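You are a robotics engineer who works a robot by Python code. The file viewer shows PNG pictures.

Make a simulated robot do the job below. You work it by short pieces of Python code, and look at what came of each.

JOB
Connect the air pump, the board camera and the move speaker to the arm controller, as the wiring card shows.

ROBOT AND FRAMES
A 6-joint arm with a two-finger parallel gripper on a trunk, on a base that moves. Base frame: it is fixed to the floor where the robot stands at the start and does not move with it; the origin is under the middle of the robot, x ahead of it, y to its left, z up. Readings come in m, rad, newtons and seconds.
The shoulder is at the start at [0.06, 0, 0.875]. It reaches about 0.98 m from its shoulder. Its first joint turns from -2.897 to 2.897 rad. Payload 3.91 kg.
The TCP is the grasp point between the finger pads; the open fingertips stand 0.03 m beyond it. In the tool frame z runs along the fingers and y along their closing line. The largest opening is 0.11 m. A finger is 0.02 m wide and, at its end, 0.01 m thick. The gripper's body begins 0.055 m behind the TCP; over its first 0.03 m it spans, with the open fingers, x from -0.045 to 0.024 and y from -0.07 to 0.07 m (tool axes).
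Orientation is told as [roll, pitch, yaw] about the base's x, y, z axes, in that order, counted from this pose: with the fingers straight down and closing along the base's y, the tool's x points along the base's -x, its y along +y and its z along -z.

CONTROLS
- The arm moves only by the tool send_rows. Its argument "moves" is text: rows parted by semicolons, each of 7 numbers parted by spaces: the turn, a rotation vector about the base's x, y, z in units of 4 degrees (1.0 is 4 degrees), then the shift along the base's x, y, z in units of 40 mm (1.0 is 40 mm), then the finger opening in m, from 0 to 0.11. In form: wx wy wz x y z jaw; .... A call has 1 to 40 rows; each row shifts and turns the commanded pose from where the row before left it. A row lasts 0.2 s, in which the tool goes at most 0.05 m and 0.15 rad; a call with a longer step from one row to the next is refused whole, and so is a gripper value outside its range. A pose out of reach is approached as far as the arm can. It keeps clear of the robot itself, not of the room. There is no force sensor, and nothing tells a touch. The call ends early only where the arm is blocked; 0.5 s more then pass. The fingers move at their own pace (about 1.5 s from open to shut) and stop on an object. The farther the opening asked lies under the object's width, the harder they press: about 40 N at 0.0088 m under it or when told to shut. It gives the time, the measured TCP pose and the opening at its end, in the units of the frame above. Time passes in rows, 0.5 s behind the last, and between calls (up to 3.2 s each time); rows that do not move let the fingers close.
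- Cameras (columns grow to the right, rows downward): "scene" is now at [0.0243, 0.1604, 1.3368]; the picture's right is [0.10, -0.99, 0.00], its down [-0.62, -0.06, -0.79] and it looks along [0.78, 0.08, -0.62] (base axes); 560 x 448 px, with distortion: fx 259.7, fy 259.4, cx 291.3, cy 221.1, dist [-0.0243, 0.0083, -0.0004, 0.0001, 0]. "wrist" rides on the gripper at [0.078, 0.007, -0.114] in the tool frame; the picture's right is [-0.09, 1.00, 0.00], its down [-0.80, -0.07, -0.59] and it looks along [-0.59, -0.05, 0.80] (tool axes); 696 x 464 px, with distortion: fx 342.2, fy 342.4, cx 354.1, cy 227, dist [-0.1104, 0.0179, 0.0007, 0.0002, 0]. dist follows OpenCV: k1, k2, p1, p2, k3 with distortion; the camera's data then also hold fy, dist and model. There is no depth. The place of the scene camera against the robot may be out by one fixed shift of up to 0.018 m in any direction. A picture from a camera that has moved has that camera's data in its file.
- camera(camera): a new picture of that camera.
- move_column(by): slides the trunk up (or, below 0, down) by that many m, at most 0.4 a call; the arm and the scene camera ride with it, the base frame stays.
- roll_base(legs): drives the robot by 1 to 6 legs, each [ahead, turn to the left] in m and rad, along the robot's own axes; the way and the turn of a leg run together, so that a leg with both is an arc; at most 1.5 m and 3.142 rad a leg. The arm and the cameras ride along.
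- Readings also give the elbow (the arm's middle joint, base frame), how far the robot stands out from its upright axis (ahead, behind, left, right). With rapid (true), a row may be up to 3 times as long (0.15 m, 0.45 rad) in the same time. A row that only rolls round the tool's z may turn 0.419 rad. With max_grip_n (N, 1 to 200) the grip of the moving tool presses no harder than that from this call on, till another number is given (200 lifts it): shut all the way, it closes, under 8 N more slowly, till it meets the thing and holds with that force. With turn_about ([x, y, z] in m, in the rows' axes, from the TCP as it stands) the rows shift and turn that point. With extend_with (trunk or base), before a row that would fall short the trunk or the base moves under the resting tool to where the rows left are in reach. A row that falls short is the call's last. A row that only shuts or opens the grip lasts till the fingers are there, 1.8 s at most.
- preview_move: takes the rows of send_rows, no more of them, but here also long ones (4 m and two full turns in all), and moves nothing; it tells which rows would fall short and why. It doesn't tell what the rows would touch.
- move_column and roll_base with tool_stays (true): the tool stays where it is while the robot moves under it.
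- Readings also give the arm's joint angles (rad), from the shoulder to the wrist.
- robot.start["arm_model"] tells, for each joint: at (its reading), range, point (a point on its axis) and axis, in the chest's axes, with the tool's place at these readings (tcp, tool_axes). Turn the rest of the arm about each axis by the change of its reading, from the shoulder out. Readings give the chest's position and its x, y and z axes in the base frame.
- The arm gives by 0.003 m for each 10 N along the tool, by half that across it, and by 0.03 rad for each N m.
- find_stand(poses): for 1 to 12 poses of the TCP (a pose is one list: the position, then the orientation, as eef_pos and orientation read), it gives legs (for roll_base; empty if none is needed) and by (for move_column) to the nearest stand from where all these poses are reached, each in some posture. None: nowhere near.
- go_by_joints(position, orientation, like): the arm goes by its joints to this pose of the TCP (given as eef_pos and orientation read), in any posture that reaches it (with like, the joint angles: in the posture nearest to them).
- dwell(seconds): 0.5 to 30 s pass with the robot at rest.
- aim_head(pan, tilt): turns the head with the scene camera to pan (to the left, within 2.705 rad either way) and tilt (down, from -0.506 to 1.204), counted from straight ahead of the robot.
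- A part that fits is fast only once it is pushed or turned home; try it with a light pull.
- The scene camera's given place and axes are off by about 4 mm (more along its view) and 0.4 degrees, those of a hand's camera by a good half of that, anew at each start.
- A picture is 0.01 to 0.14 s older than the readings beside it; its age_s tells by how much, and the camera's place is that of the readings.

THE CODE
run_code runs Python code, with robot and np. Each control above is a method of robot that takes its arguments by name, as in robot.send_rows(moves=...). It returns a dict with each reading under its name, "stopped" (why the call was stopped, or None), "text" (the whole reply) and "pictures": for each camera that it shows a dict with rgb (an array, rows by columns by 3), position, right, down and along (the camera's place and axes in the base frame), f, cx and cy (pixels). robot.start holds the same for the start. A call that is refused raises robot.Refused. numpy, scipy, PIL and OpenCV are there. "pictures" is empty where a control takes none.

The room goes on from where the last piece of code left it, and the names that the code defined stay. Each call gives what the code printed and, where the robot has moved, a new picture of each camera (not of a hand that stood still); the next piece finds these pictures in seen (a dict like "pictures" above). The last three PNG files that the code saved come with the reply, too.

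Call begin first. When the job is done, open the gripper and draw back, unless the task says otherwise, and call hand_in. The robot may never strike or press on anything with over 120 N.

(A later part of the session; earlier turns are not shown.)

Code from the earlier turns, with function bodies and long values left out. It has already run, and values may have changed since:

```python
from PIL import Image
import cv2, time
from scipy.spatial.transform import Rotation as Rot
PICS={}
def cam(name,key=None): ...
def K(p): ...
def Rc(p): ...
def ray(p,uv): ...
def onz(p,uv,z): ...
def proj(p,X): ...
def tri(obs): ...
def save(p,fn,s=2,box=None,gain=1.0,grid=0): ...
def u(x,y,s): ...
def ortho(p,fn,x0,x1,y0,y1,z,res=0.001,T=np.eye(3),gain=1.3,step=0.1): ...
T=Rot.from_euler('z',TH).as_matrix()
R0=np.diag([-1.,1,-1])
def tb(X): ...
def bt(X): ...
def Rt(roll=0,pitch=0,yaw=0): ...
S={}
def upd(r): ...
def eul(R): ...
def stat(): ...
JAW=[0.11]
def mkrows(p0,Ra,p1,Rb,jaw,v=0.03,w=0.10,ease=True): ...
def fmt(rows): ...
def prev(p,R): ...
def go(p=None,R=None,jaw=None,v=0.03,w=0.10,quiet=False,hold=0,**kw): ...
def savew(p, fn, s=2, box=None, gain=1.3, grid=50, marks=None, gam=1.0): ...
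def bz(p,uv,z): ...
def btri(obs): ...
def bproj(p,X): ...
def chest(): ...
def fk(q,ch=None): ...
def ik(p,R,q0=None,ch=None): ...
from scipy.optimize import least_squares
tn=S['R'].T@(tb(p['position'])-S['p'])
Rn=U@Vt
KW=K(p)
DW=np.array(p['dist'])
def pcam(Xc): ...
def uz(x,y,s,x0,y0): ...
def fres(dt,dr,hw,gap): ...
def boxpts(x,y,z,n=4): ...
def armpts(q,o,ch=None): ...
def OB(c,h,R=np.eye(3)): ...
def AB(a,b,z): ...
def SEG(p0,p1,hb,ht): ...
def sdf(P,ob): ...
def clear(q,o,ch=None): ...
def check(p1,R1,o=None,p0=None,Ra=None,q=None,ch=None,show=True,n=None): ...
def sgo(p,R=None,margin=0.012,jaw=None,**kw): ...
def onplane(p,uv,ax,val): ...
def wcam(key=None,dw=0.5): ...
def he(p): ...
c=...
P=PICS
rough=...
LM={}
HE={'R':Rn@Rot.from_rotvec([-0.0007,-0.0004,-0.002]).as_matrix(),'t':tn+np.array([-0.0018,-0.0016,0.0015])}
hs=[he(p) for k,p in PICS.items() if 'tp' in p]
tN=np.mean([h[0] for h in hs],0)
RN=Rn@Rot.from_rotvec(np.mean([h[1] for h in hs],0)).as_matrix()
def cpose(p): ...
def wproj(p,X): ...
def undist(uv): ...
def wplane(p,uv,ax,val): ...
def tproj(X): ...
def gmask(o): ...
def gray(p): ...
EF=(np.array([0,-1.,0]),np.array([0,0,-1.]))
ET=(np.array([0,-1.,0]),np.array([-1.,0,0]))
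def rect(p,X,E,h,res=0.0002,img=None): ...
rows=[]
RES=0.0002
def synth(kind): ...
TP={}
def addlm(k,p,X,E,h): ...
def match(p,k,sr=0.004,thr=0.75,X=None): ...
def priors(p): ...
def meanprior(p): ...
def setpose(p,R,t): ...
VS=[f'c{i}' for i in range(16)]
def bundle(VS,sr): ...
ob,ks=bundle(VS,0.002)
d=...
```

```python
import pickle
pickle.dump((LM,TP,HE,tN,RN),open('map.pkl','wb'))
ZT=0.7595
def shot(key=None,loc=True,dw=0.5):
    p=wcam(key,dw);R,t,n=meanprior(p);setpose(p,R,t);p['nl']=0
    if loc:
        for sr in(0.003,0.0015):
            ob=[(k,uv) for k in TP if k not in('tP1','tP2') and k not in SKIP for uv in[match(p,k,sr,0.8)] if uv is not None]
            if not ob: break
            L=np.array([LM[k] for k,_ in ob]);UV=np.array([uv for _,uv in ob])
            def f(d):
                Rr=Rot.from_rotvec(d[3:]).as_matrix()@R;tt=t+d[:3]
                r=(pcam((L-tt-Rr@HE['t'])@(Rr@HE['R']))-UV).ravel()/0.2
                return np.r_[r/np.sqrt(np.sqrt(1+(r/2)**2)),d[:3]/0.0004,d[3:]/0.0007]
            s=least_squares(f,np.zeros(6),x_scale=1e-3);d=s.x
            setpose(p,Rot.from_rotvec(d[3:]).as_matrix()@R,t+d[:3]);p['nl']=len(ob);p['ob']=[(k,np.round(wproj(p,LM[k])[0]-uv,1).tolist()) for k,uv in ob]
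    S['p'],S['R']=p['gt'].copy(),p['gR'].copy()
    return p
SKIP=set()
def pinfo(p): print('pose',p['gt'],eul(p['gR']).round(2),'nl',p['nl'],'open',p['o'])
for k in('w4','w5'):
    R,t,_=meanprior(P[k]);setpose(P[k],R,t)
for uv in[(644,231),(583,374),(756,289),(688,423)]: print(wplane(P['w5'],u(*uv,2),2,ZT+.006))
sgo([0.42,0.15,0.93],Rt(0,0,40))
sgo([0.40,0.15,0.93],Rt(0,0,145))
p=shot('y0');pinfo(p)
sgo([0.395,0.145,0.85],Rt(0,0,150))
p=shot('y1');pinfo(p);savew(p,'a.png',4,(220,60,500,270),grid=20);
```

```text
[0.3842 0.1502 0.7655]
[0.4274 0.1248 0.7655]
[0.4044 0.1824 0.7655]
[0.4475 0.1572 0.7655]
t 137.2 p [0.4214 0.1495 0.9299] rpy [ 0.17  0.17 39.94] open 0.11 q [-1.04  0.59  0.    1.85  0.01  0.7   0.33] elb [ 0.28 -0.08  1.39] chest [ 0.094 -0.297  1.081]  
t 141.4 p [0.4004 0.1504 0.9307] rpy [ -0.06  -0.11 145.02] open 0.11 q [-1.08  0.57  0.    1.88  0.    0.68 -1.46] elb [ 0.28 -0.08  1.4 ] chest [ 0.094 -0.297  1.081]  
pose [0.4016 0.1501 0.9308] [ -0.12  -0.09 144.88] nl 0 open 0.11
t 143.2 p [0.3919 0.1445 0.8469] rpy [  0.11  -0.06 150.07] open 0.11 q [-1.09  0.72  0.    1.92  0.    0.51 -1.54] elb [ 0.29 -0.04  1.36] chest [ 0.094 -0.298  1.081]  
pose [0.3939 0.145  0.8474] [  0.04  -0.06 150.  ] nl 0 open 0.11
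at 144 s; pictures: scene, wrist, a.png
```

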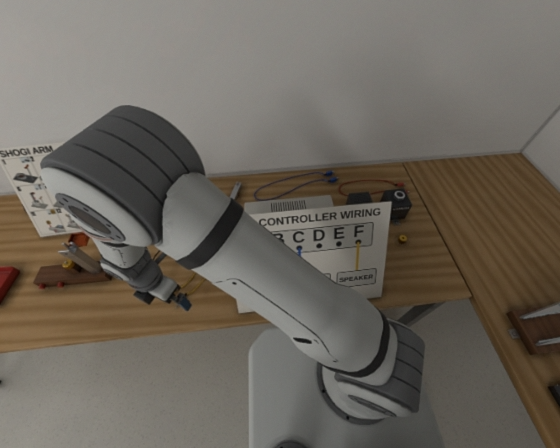

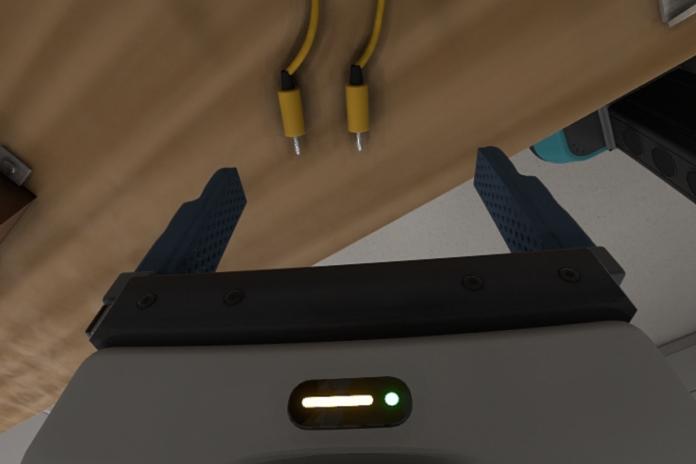

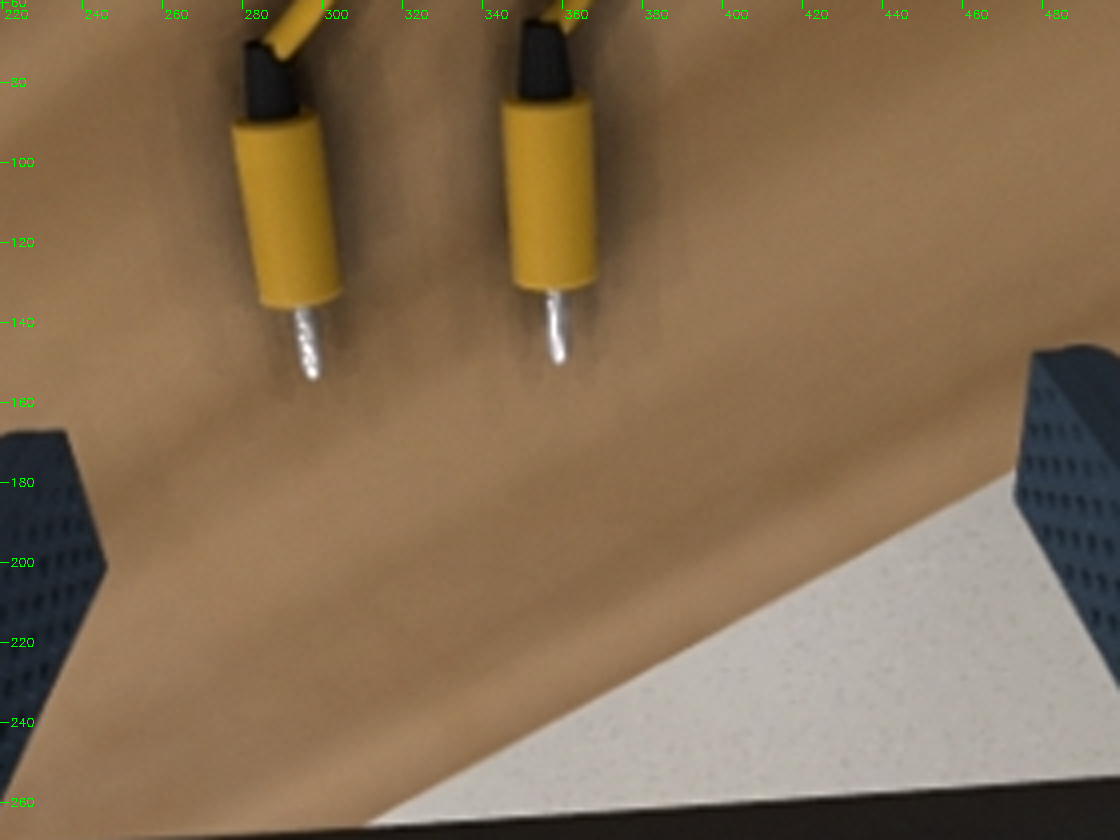

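```python
from scipy.spatial import ConvexHull
ANG=np.linspace(0,2*np.pi,32,endpoint=False)
def ring(x,r): return np.c_[np.full(32,x),r*np.cos(ANG),r*np.sin(ANG)]
def rrect(x,w,h,c=0.0012):
    return np.array([[x,sy*(w/2-c)+sy*c*np.cos(a),sz*(h/2-c)+sz*c*np.sin(a)] for sy in(1,-1) for sz in(1,-1) for a in np.linspace(0,np.pi/2,4)])
PM={'y':dict(r=.006,L=.026,rp=.00175,lp=.014,lb=.011),'r':dict(r=.007,L=.026,rp=.00275,lp=.0095,lb=.011),'b':dict(w=.018,h=.009,L=.026,lp=.012,lb=.011)}
def parts(c,m=None):
    m=PM[c] if m is None else m
    if c=='b': return np.vstack([rrect(0,m['w'],m['h']),rrect(-m['L'],m['w'],m['h'])]),np.vstack([rrect(0,.012,.0045,.0003),rrect(m['lp'],.012,.0045,.0003)]),np.vstack([ring(-m['L'],.0038),ring(-m['L']-m['lb'],.0025)])
    return np.vstack([ring(0,m['r']),ring(-m['L'],m['r'])]),np.vstack([ring(0,m['rp']),ring(m['lp'],m['rp'])]),np.vstack([ring(-m['L'],.0038),ring(-m['L']-m['lb'],.0025)])
def hullsd(uv,Q):
    eq=ConvexHull(uv).equations;return (Q@eq[:,:2].T+eq[:,2]).max(1)
def cfeat(p,c):
    a=p['rgb'].astype('f')+4;R,G,B=a[...,0],a[...,1],a[...,2]
    if c=='y': return np.clip((0.58-B/((R+G)/2))/0.28,0,1)
    if c=='r': return np.clip((0.68-G/R)/0.3,0,1)
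    if c=='b': return np.clip(((B-(R+G)/2)/(B+20)-0.0)/0.42,0,1)
def PR(yaw,pitch=0,roll=0): return Rot.from_euler('xyz',[roll,pitch,yaw],degrees=True).as_matrix()
def silres(p,c,X,R,Q,obs,m=None,proj_=None):
    pj=(lambda Z:wproj(p,Z)) if proj_ is None else proj_
    b,pin,boot=parts(c,m);sd=hullsd(pj(b@R.T+X),Q)
    return 1/(1+np.exp(np.clip(sd/0.45,-30,30)))-obs
def silpix(p,c,X,R,band=6,proj_=None,mask=None):
    pj=(lambda Z:wproj(p,Z)) if proj_ is None else proj_
    b,pin,boot=parts(c);uv=pj(b@R.T+X);lo=np.maximum(uv.min(0)-band,0).astype(int);hi=np.minimum(uv.max(0)+band,[695,463]).astype(int)
    Q=np.stack(np.meshgrid(np.arange(lo[0],hi[0]+1),np.arange(lo[1],hi[1]+1)),-1).reshape(-1,2)
    if 'm' not in p: p['m']=gmask(p.get('o',0.11))
    mk=p['m'] if mask is None else mask
    ok=(abs(hullsd(uv,Q))<band)&(hullsd(pj(boot@R.T+X),Q)>2.0)&(mk[Q[:,1],Q[:,0]]>0);Q=Q[ok]
    return Q,cfeat(p,c)[Q[:,1],Q[:,0]]
def fitplug(ps,c,X,yaw,free=(),pitch=0.,roll=0.,verbose=True):
    st=dict(a=X[0],b=X[1],z=X[2],yaw=yaw,pitch=pitch,roll=roll,**PM[c]);keys=['a','b','yaw']+list(free)
    sc=np.array([100. if k in('yaw','pitch','roll') else .1 for k in keys])
    for band in(7,4,3):
        Xc=np.array([st['a'],st['b'],st['z']]);D=[silpix(p,c,Xc,PR(st['yaw'],st['pitch'],st['roll']),band) for p in ps]
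        def f(x):
            s=dict(st);s.update(zip(keys,x*sc))
            return np.concatenate([silres(p,c,np.array([s['a'],s['b'],s['z']]),PR(s['yaw'],s['pitch'],s['roll']),Q,o,s) for p,(Q,o) in zip(ps,D)])
        s=least_squares(f,np.array([st[k] for k in keys])/sc,x_scale=0.01);st.update(zip(keys,s.x*sc))
    if verbose: print({k:round(float(st[k]),5) for k in keys},'rms',np.sqrt(np.mean(s.fun**2)).round(3))
    return st
def stXR(st): return np.array([st['a'],st['b'],st['z']]),PR(st['yaw'],st['pitch'],st['roll'])
def overlay(p,fn,polys=(),marks=(),cen=None,s=8,hw=(70,50),gam=0.7,gain=1.15):
    x0,y0=int(max(0,cen[0]-hw[0])),int(max(0,cen[1]-hw[1]));a=savew(p,None,s,(x0,y0,x0+2*hw[0],y0+2*hw[1]),gain=gain,gam=gam,grid=10)
    cv=lambda uv:np.round(((np.atleast_2d(uv)-[x0,y0]+.5)*s-.5)*16).astype(np.int32)
    for uv in polys:
        col=(0,255,255)
        if isinstance(uv,tuple): uv,col=uv
        cv2.polylines(a,[cv2.convexHull(cv(uv))],True,col,1,cv2.LINE_AA,4)
    for m in marks: cv2.drawMarker(a,tuple(int(v) for v in cv(m)[0]//16),(255,0,255),cv2.MARKER_CROSS,9,1)
    if fn: Image.fromarray(a).save(fn)
    return a
def showplug(p,c,st,fn,**kw):
    X,R=stXR(st);return overlay(p,fn,[wproj(p,q@R.T+X) for q in parts(c,st)],cen=wproj(p,X-R[:,0]*.01)[0],**kw)
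p=P['y1'];X=wplane(p,uz(555,280,4,220,60),2,ZT+.006)
st=fitplug([p],'y',X,150,('r','L'))
st2=fitplug([P['y0'],P['y1'],P['w4'],P['w5']],'y',X,150,('r','L','z'))
showplug(p,'y',st,'a.png');
```

```text
{'a': 0.39619, 'b': 0.14192, 'yaw': 147.92066, 'r': 0.00634, 'L': 0.02492} rms 0.126
{'a': 0.39603, 'b': 0.14241, 'yaw': 147.54887, 'r': 0.00648, 'L': 0.02481, 'z': 0.76419} rms 0.206
at 144 s; pictures: a.png
```

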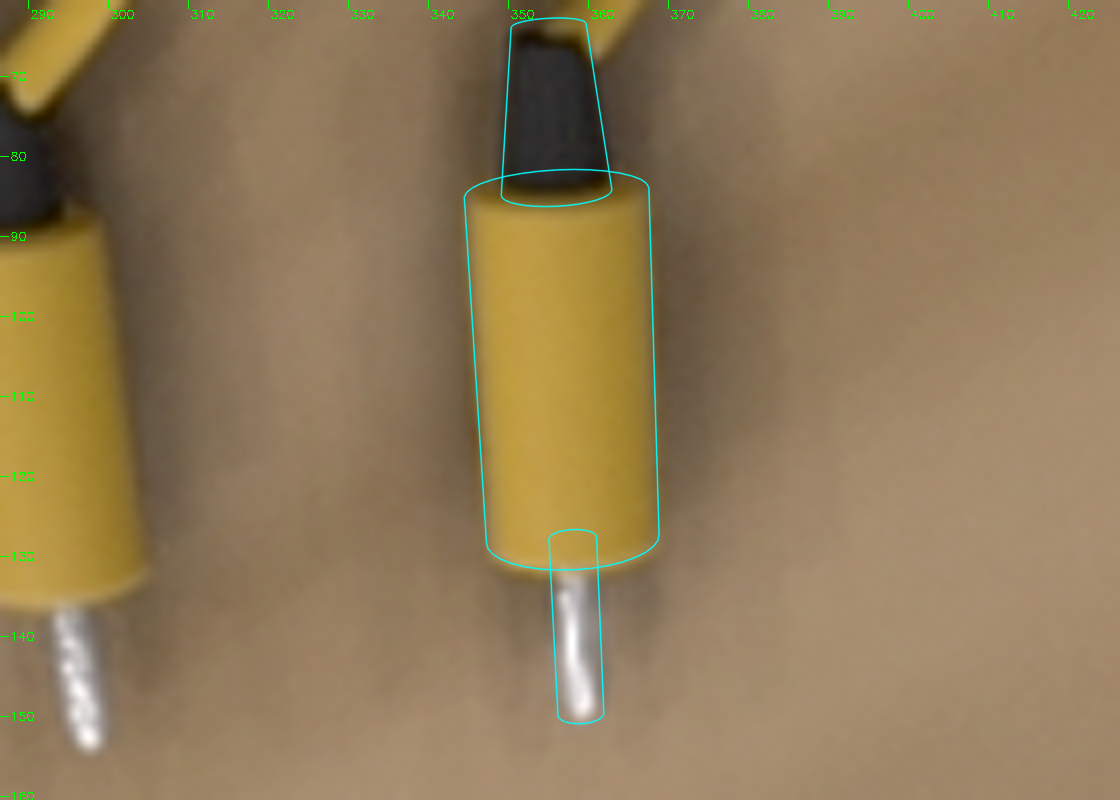

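```python
PM['y'].update(r=.0062,L=.025)
def rel(d=(0,0,0),rv=(0,0,0),jaw=None,n=1,hold=0,quiet=True,**kw):
    if jaw is not None: JAW[0]=jaw
    row=list(bt(rv)/4/n)+list(bt(d)/0.04/n)+[JAW[0]]
    r=upd(robot.send_rows(moves=fmt([row]*n+[[0]*6+[JAW[0]]]*hold),**kw))
    if not quiet or r['stopped']: stat()
    return r
def grasp_pose(st,pitch=0,back=0.0135,tipgap=0.0015,roll=0):
    X,R=stXR(st);Rg=Rt(0,pitch,st['yaw'])
    if roll: Rg=Rot.from_rotvec(R[:,0]*np.radians(roll)).as_matrix()@Rg
    C=X-R[:,0]*back
    # lowest fingertip corner at tipgap over the bench
    s=(C[2]-ZT-tipgap-0.01*abs(Rg[2,0]))/(-Rg[2,2])
    return C+Rg[:,2]*(s-0.03),Rg
g,Rg=grasp_pose(st);print(g)
go(jaw=0.028,hold=5,quiet=True)
go(g+[0,0,0.02],Rg,v=0.015)
p=shot('y2');pinfo(p);st=fitplug([p],'y',stXR(st)[0],st['yaw']);showplug(p,'y',st,'a.png',s=6,hw=(90,70));
```

```text
[0.4076 0.1348 0.791 ]
t 147.3 p [0.41   0.1343 0.813 ] rpy [  0.06  -0.11 148.35] open 0.0287 q [-1.05  0.79  0.    1.91  0.    0.44 -1.56] elb [ 0.31 -0.03  1.34] chest [ 0.094 -0.297  1.081]  
pose [0.4108 0.1348 0.8125] [  0.09  -0.08 148.35] nl 0 open 0.0287
{'a': 0.39688, 'b': 0.14192, 'yaw': 147.97837} rms 0.127
at 148 s; pictures: scene, wrist, a.png
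```

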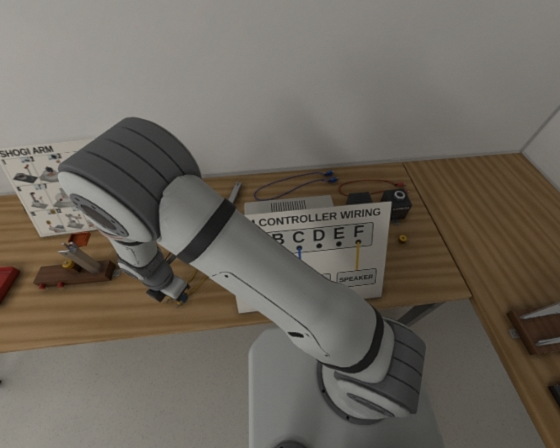

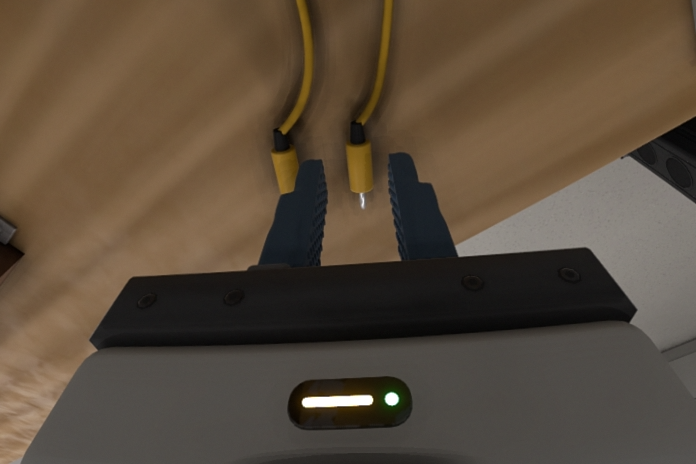

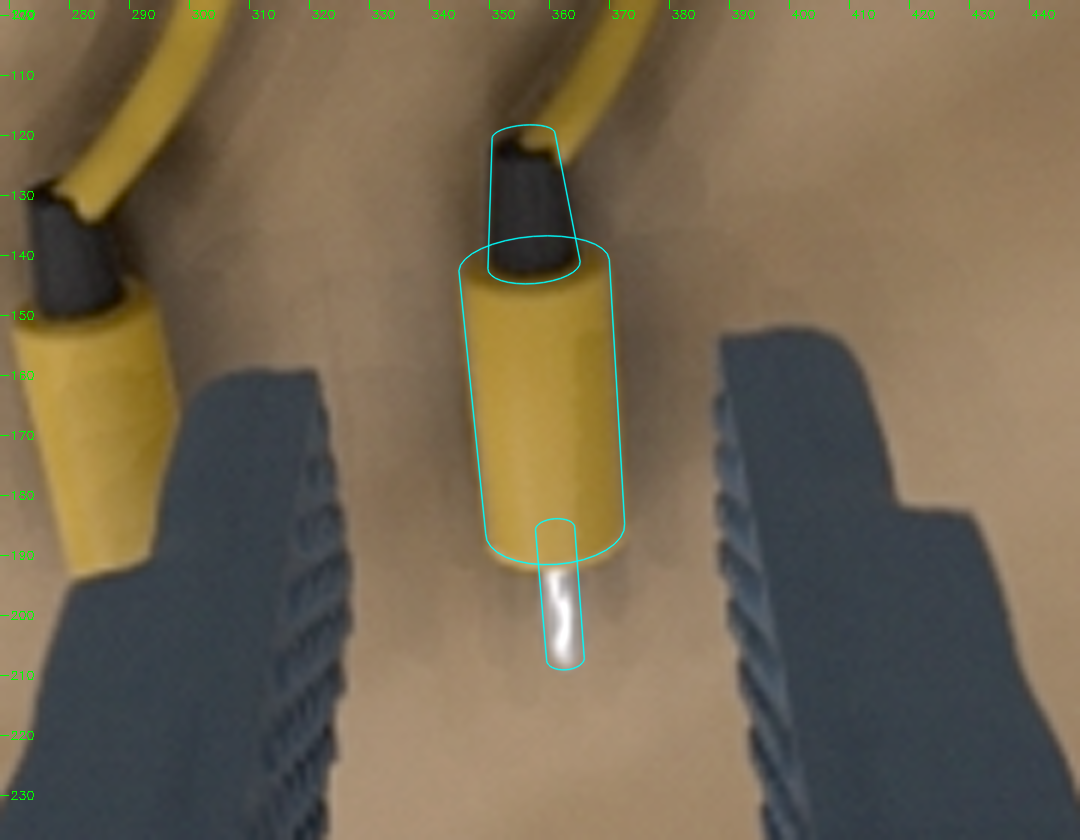

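```python
g,Rg=grasp_pose(st)
go(g,Rg,v=0.008)
p=shot('y3');pinfo(p);st=fitplug([p],'y',stXR(st)[0],st['yaw'])
def intool(p,st):
    X,R=stXR(st);return p['gR'].T@(X-p['gt']),p['gR'].T@R
print('pre',intool(p,st)[0])
a1=showplug(p,'y',st,None,s=6,hw=(50,70))
rel(jaw=0.0,hold=2,quiet=False)
p=shot('y4');pinfo(p);a2=showplug(p,'y',st,None,s=6,hw=(50,70))
Image.fromarray(np.hstack([a1,a2])).save('a.png')
```

```text
t 148.9 p [0.4077 0.1353 0.7904] rpy [  0.11  -0.11 147.72] open 0.0287 q [-1.05  0.84  0.    1.9   0.    0.41 -1.54] elb [ 0.32 -0.02  1.32] chest [ 0.094 -0.297  1.081]  
pose [0.408  0.1349 0.7912] [  0.13  -0.06 147.8 ] nl 0 open 0.0287
{'a': 0.39616, 'b': 0.14135, 'yaw': 148.47583} rms 0.143
pre [-0.0134  0.0007  0.0257]
t 150.5 p [0.4073 0.1354 0.7905] rpy [  0.11   0.17 147.72] open 0.0112 q [-1.06  0.83  0.    1.9  -0.01  0.4  -1.53] elb [ 0.32 -0.02  1.32] chest [ 0.094 -0.297  1.081]  
pose [0.4076 0.135  0.7905] [  0.02   0.17 147.78] nl 0 open 0.0112
at 151 s; pictures: scene, wrist, a.png
```

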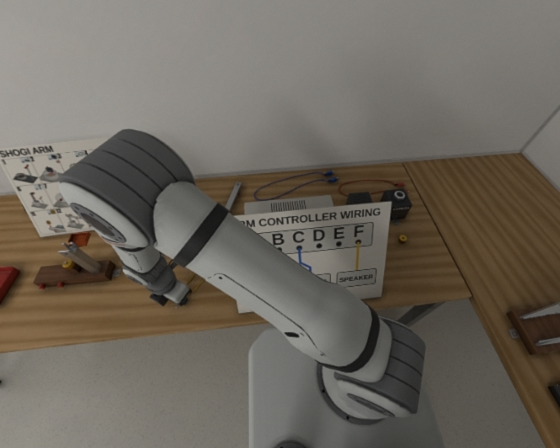

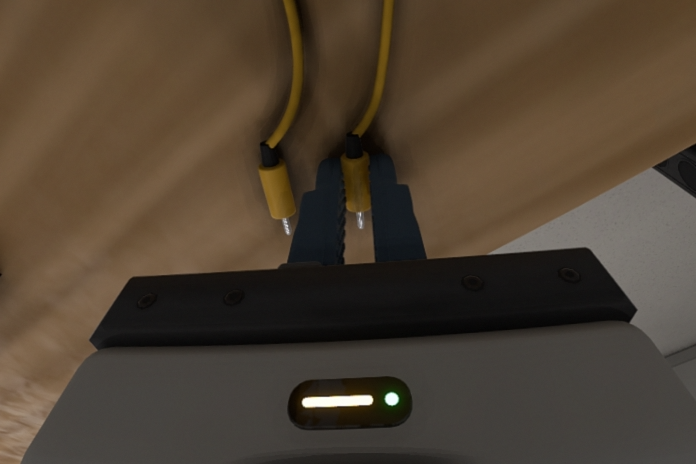

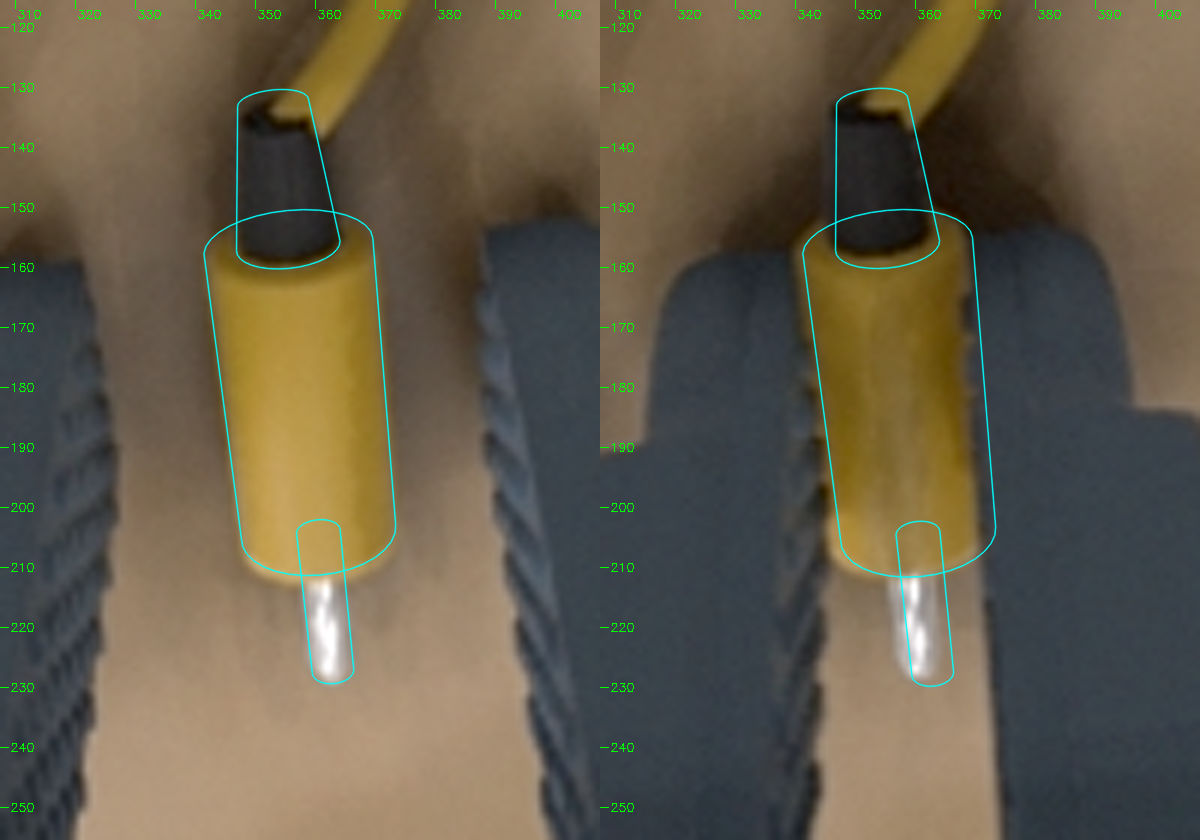

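```python
upd(robot.aim_head(pan=0.55,tilt=0.95))
sgo([0.41,0.135,0.85],v=0.01,margin=0.001)
sgo([0.43,0.12,1.0],v=0.02)
p=shot('y5',False);pinfo(p);savew(p,'a.png',2)
save(cam('scene'),'b.png',3,(100,100,460,400),1.3)
```

```text
t 154.2 p [0.409  0.1356 0.8518] rpy [  0.11   0.17 147.83] open 0.0112 q [-1.05  0.71  0.    1.92 -0.    0.51 -1.54] elb [ 0.3  -0.05  1.36] chest [ 0.094 -0.297  1.081]  
t 156.5 p [0.431  0.1179 1.001 ] rpy [  0.11   0.17 147.72] open 0.0112 q [-1.    0.43  0.    1.88 -0.    0.83 -1.59] elb [ 0.26 -0.13  1.43] chest [ 0.094 -0.297  1.081]  
pose [0.4316 0.1175 1.0012] [  0.04   0.16 147.75] nl 0 open 0.0112
at 159 s; pictures: scene, wrist, a.png, b.png
```

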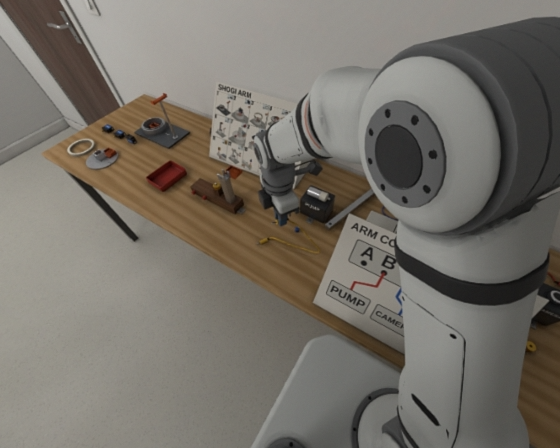

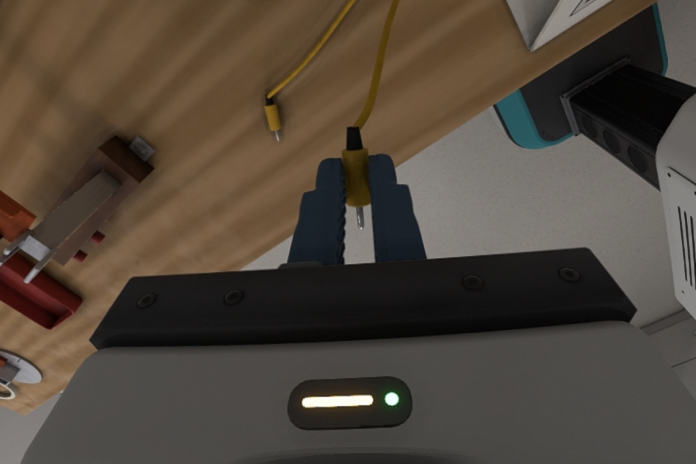

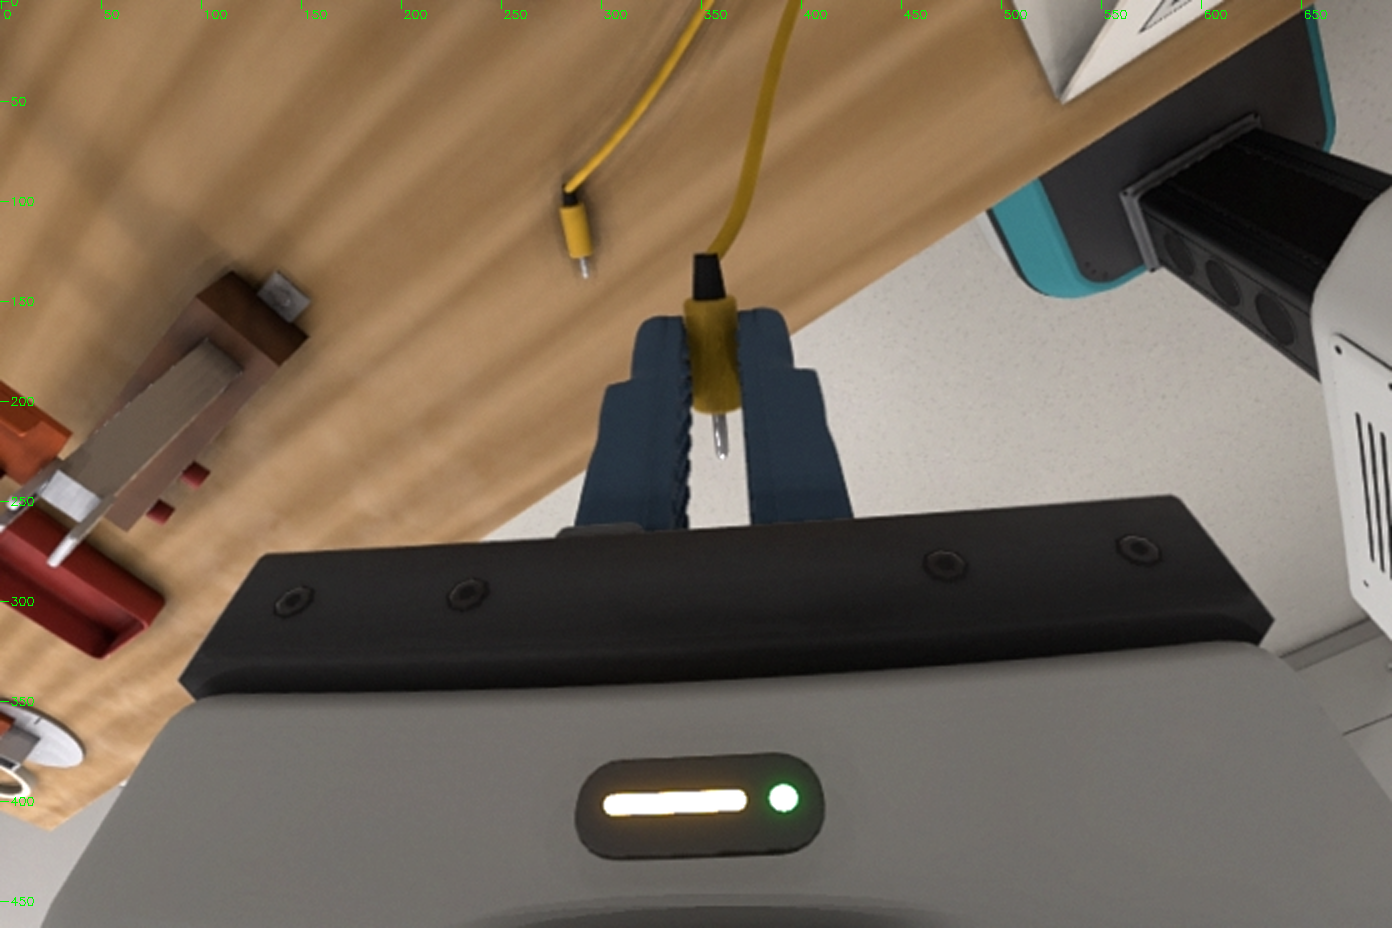

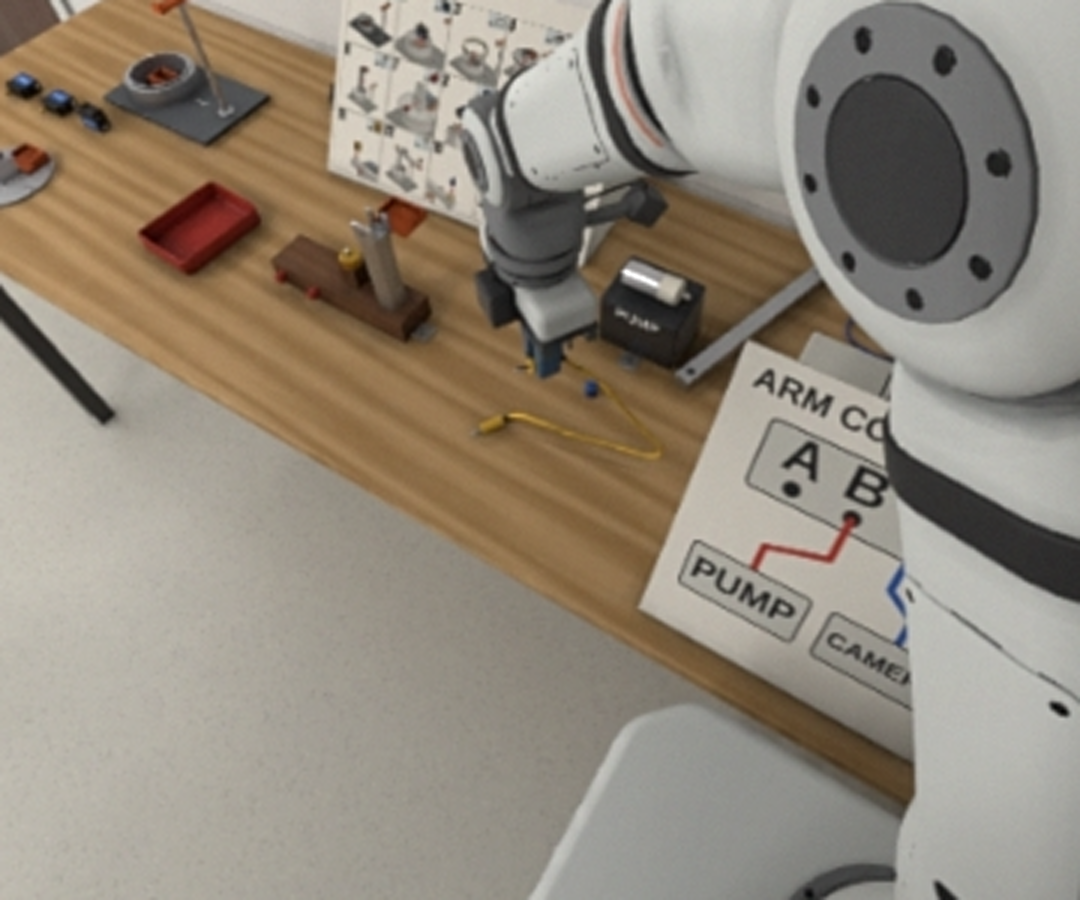

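```python
def handshow(p,c,X,R,fn=None,s=6,hw=(50,65)):
    return overlay(p,fn,[tproj(q@R.T+X) for q in parts(c)],cen=(357,185),s=s,hw=hw)
def HR(pitch=0,yaw=0,roll=0): return R0.T@PR(yaw,pitch,roll)   # plug axes in tool frame; pitch>0 = nose down
a0=handshow(P['y4'],'y',np.array([-.0134,0,.0257]),HR())
a1=handshow(P['y5'],'y',np.array([-.0134,0,.0257]),HR())
p=shot('y6',False,dw=5)
a2=handshow(p,'y',np.array([-.0134,0,.0257]),HR())
Image.fromarray(np.hstack([a0,a1,a2])).save('a.png')
```

```text
at 168 s; pictures: scene, wrist, a.png
```

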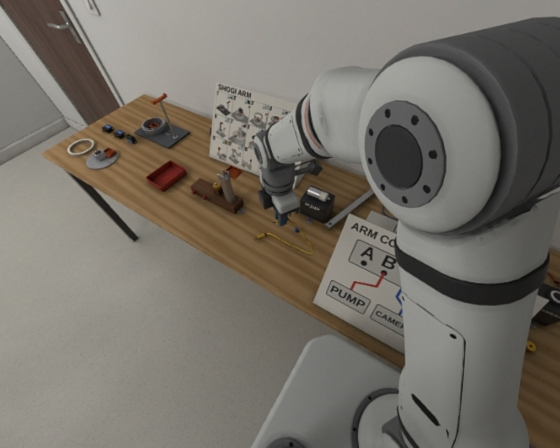

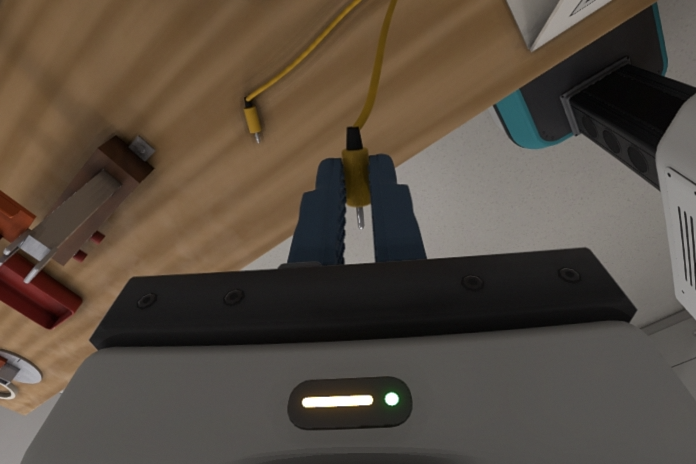

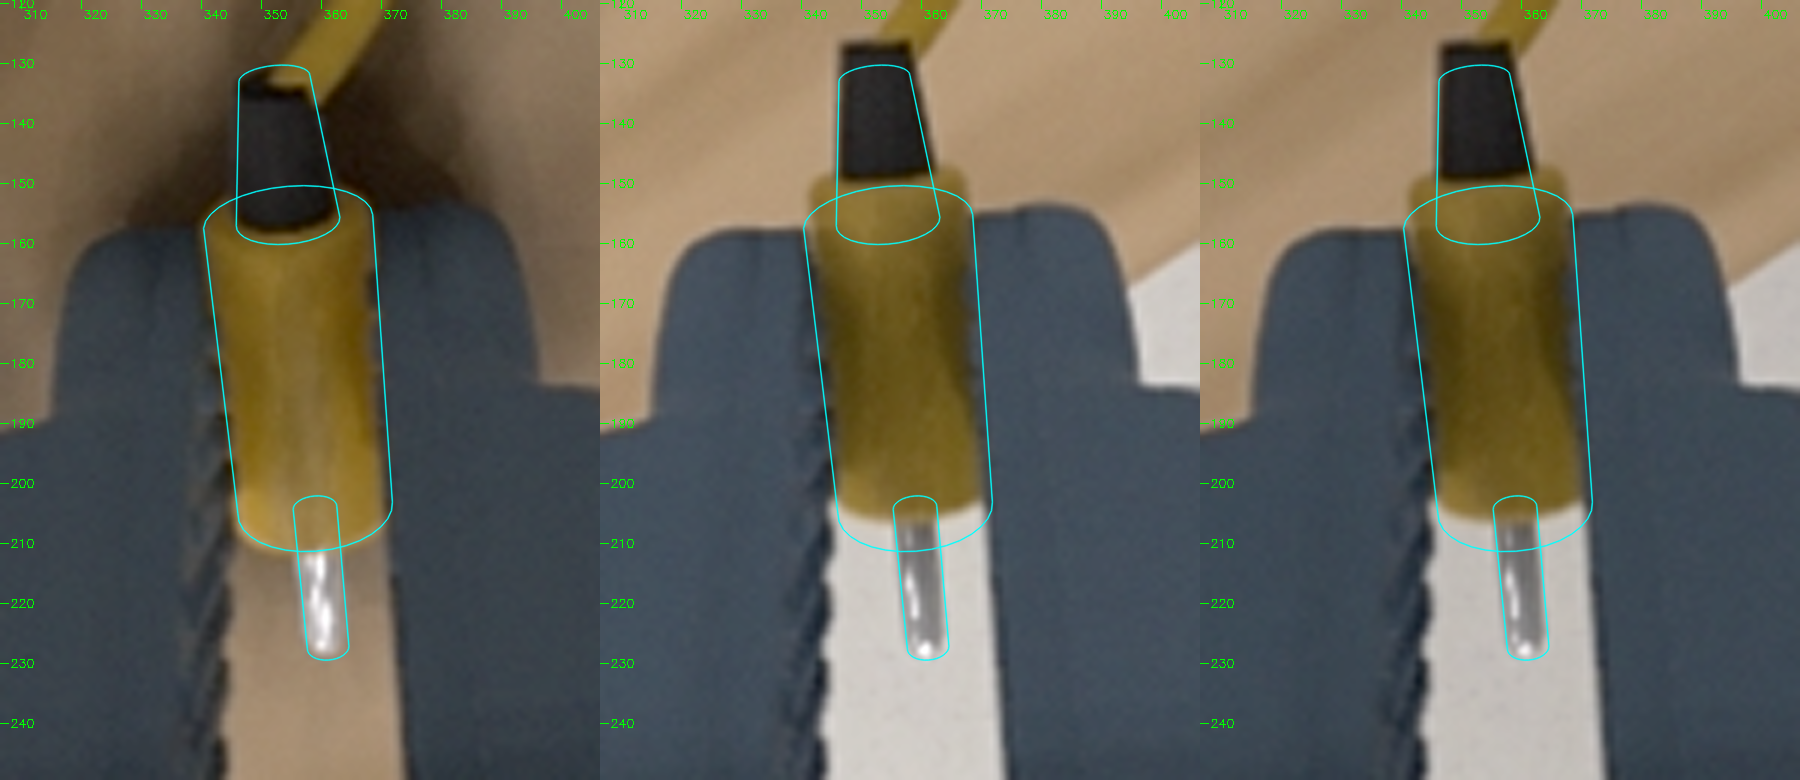

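```python
sgo([0.43,0.11,1.15],v=0.02)
p1=shot('y7',False);s1_=cam('scene')
sgo([0.43,0.11,1.30],v=0.02)
p=shot('y8',False,dw=1.5);s2_=cam('scene')
Image.fromarray(np.hstack([handshow(q,'y',np.array([-.0134,0,.0257]),HR()) for q in(p1,p)])).save('a.png')
save(s1_,'b.png',3,(100,50,460,350),1.3);save(s2_,'c.png',3,(100,0,460,350),1.3)
```

```text
t 170.3 p [0.4292 0.1104 1.148 ] rpy [  0.11   0.17 147.83] open 0.0112 q [-0.99  0.25  0.    1.71 -0.    1.18 -1.6 ] elb [ 0.23 -0.18  1.46] chest [ 0.094 -0.298  1.081]  
t 174.5 p [0.4285 0.1097 1.2999] rpy [  0.11   0.06 147.83] open 0.0112 q [-0.99  0.22  0.    1.35 -0.    1.58 -1.6 ] elb [ 0.22 -0.2   1.46] chest [ 0.094 -0.297  1.081]
at 177 s; pictures: scene, wrist, a.png, b.png, c.png
```

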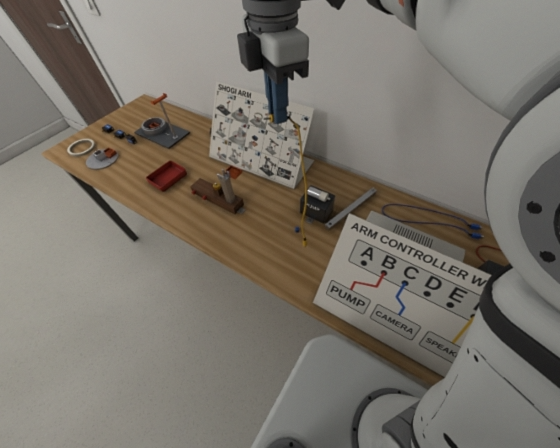

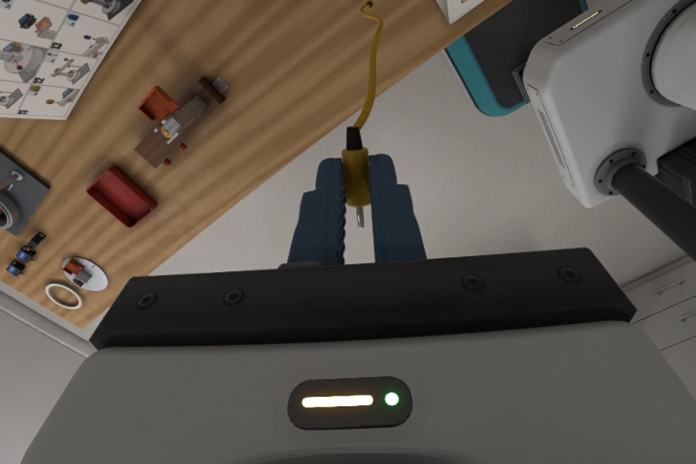

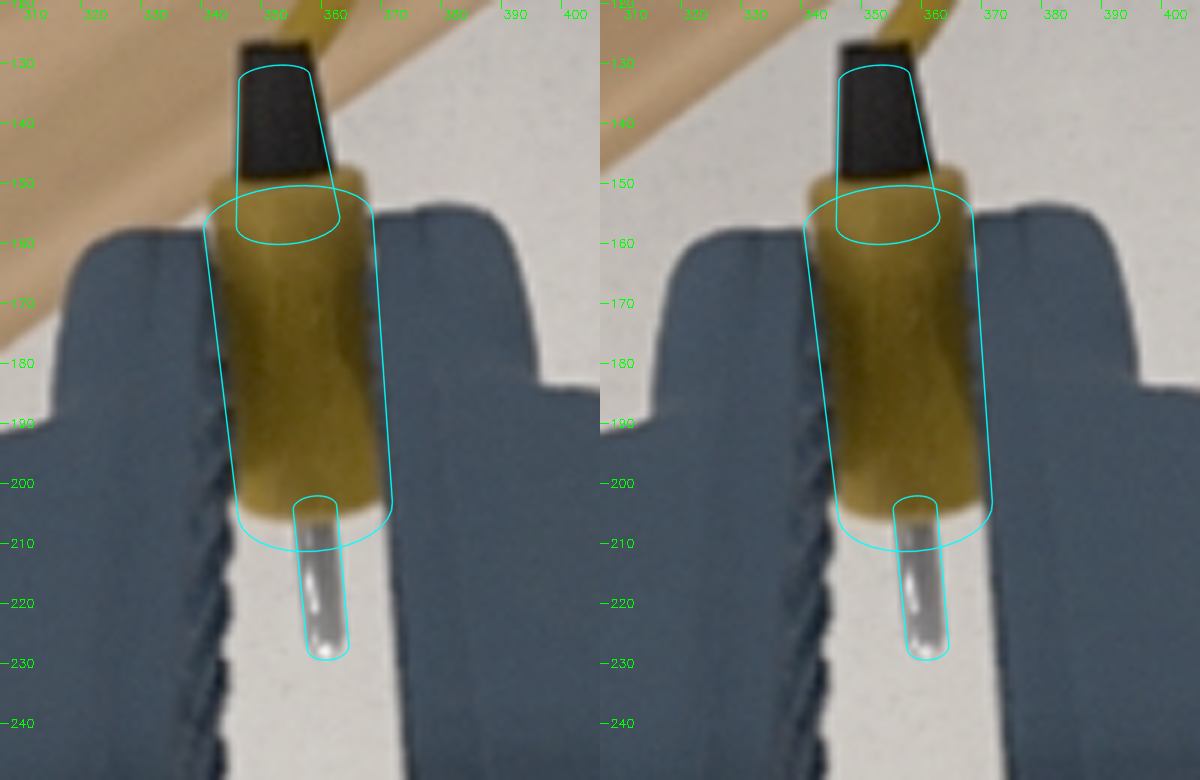

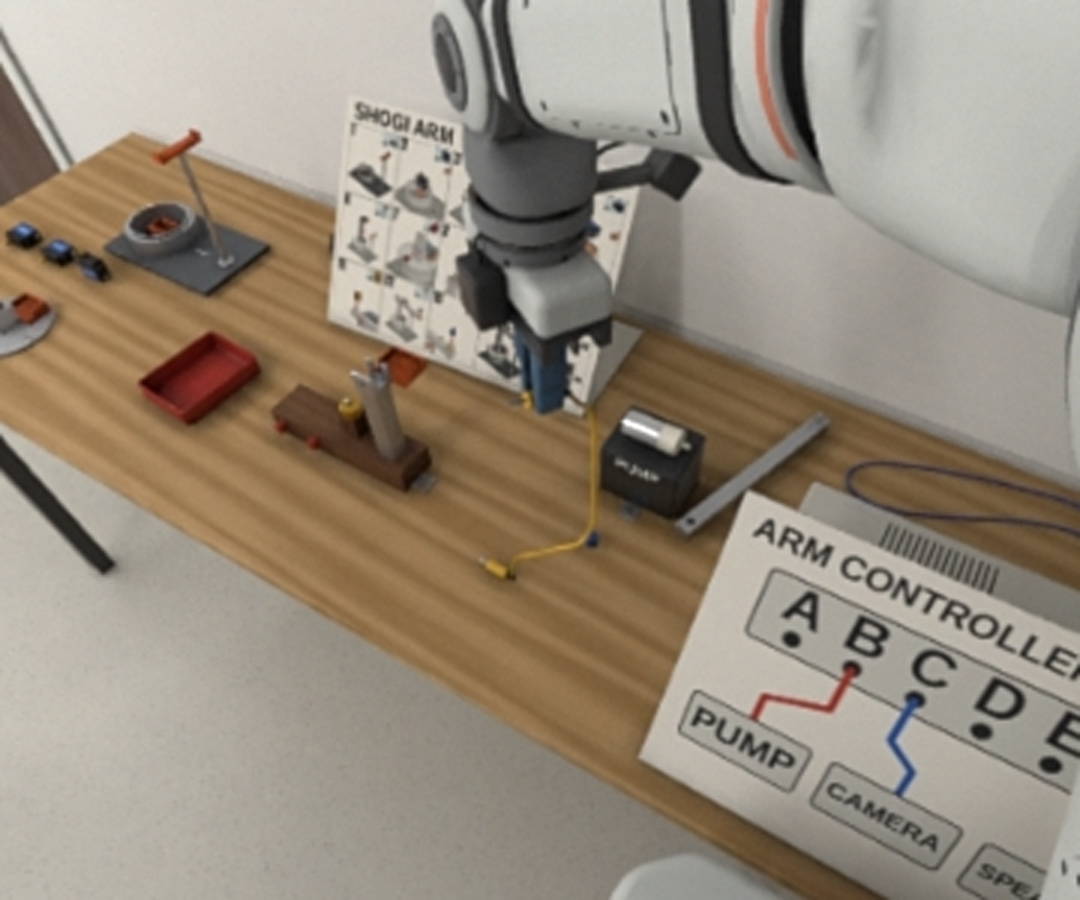

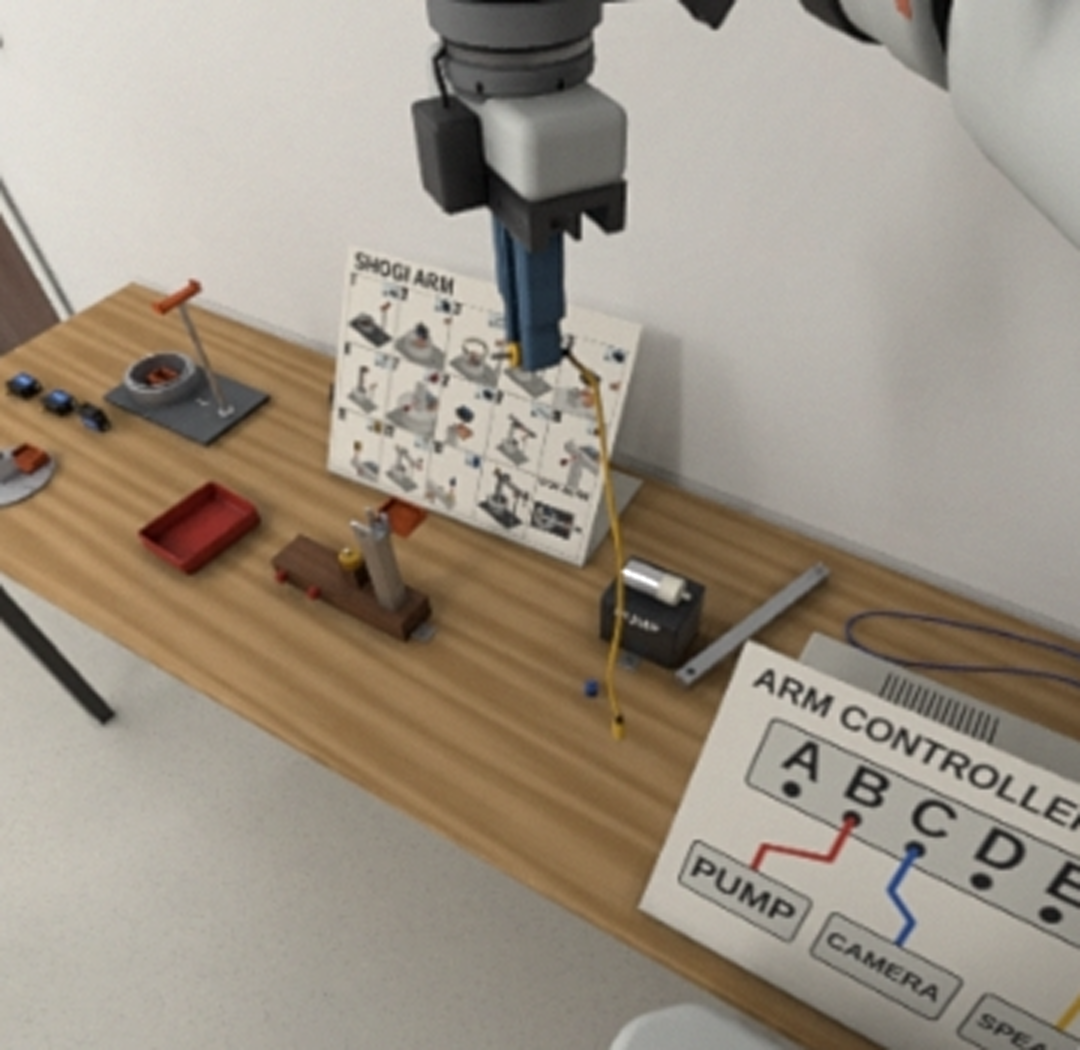

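```python
sgo([0.42,0.08,1.46],Rt(0,0,130),v=0.02)
sgo([0.38,0.03,1.47],Rt(0,0,122),v=0.012,w=0.05)
upd(robot.aim_head(pan=0.57,tilt=0.3))
p=shot('y9',False,dw=1.0);sc=cam('scene','sy')
def sproj(sc,X): return np.atleast_2d(proj(sc,bt(X)))
c=sproj(sc,p['gt']+p['gR']@[0,0,0.025])[0];print(c,tb(sc['position']))
overlay(sc,'a.png',cen=c,s=12,hw=(45,35),gam=0.8);
```

```text
chk ikerr 0.0292 minq5 1.62 q [-0.97  0.31  0.    0.74  0.    2.01 -1.31] [('upper/gusR', 242), ('upper/card', 262), ('upper/gusL', 281), ('upper/table', 291)]
Traceback (most recent call last):
  File "code31", line 2, in <module>
    sgo([0.42,0.08,1.46],Rt(0,0,130),v=0.02)
    ~~~^^^^^^^^^^^^^^^^^^^^^^^^^^^^^^^^^^^^^
  File "code14", line 65, in sgo
    check(p,R); raise RuntimeError('unsafe')
                ^^^^^^^^^^^^^^^^^^^^^^^^^^^^
RuntimeError: unsafe
at 177 s; pictures: none, as the robot has not moved
```

```python
sgo([0.42,0.08,1.39],Rt(0,0,130),v=0.02)
sgo([0.39,0.05,1.39],Rt(0,0,124),v=0.012,w=0.05)
upd(robot.aim_head(pan=0.6,tilt=0.5))
p=shot('y9',False,dw=1.0);sc=cam('scene','sy')
def sproj(sc,X): return np.atleast_2d(proj(sc,bt(X)))
c=sproj(sc,p['gt']+p['gR']@[0,0,0.025])[0];print(c,tb(sc['position']))
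overlay(sc,'a.png',cen=c,s=12,hw=(45,35),gam=0.8);
```

```text
t 181.1 p [0.4217 0.0818 1.3897] rpy [ -0.34   0.06 130.12] open 0.0112 q [-0.97  0.19  0.    1.13 -0.    1.81 -1.31] elb [ 0.22 -0.2   1.47] chest [ 0.094 -0.297  1.081]  
t 182.8 p [0.3883 0.0491 1.3899] rpy [  0.06   0.06 123.76] open 0.0112 q [-0.99  0.07  0.    1.28  0.    1.79 -1.18] elb [ 0.19 -0.24  1.48] chest [ 0.094 -0.297  1.081]  
[320.6182 238.6785] [ 0.1092 -0.0861  1.5605]
at 186 s; pictures: scene, wrist, a.png
```

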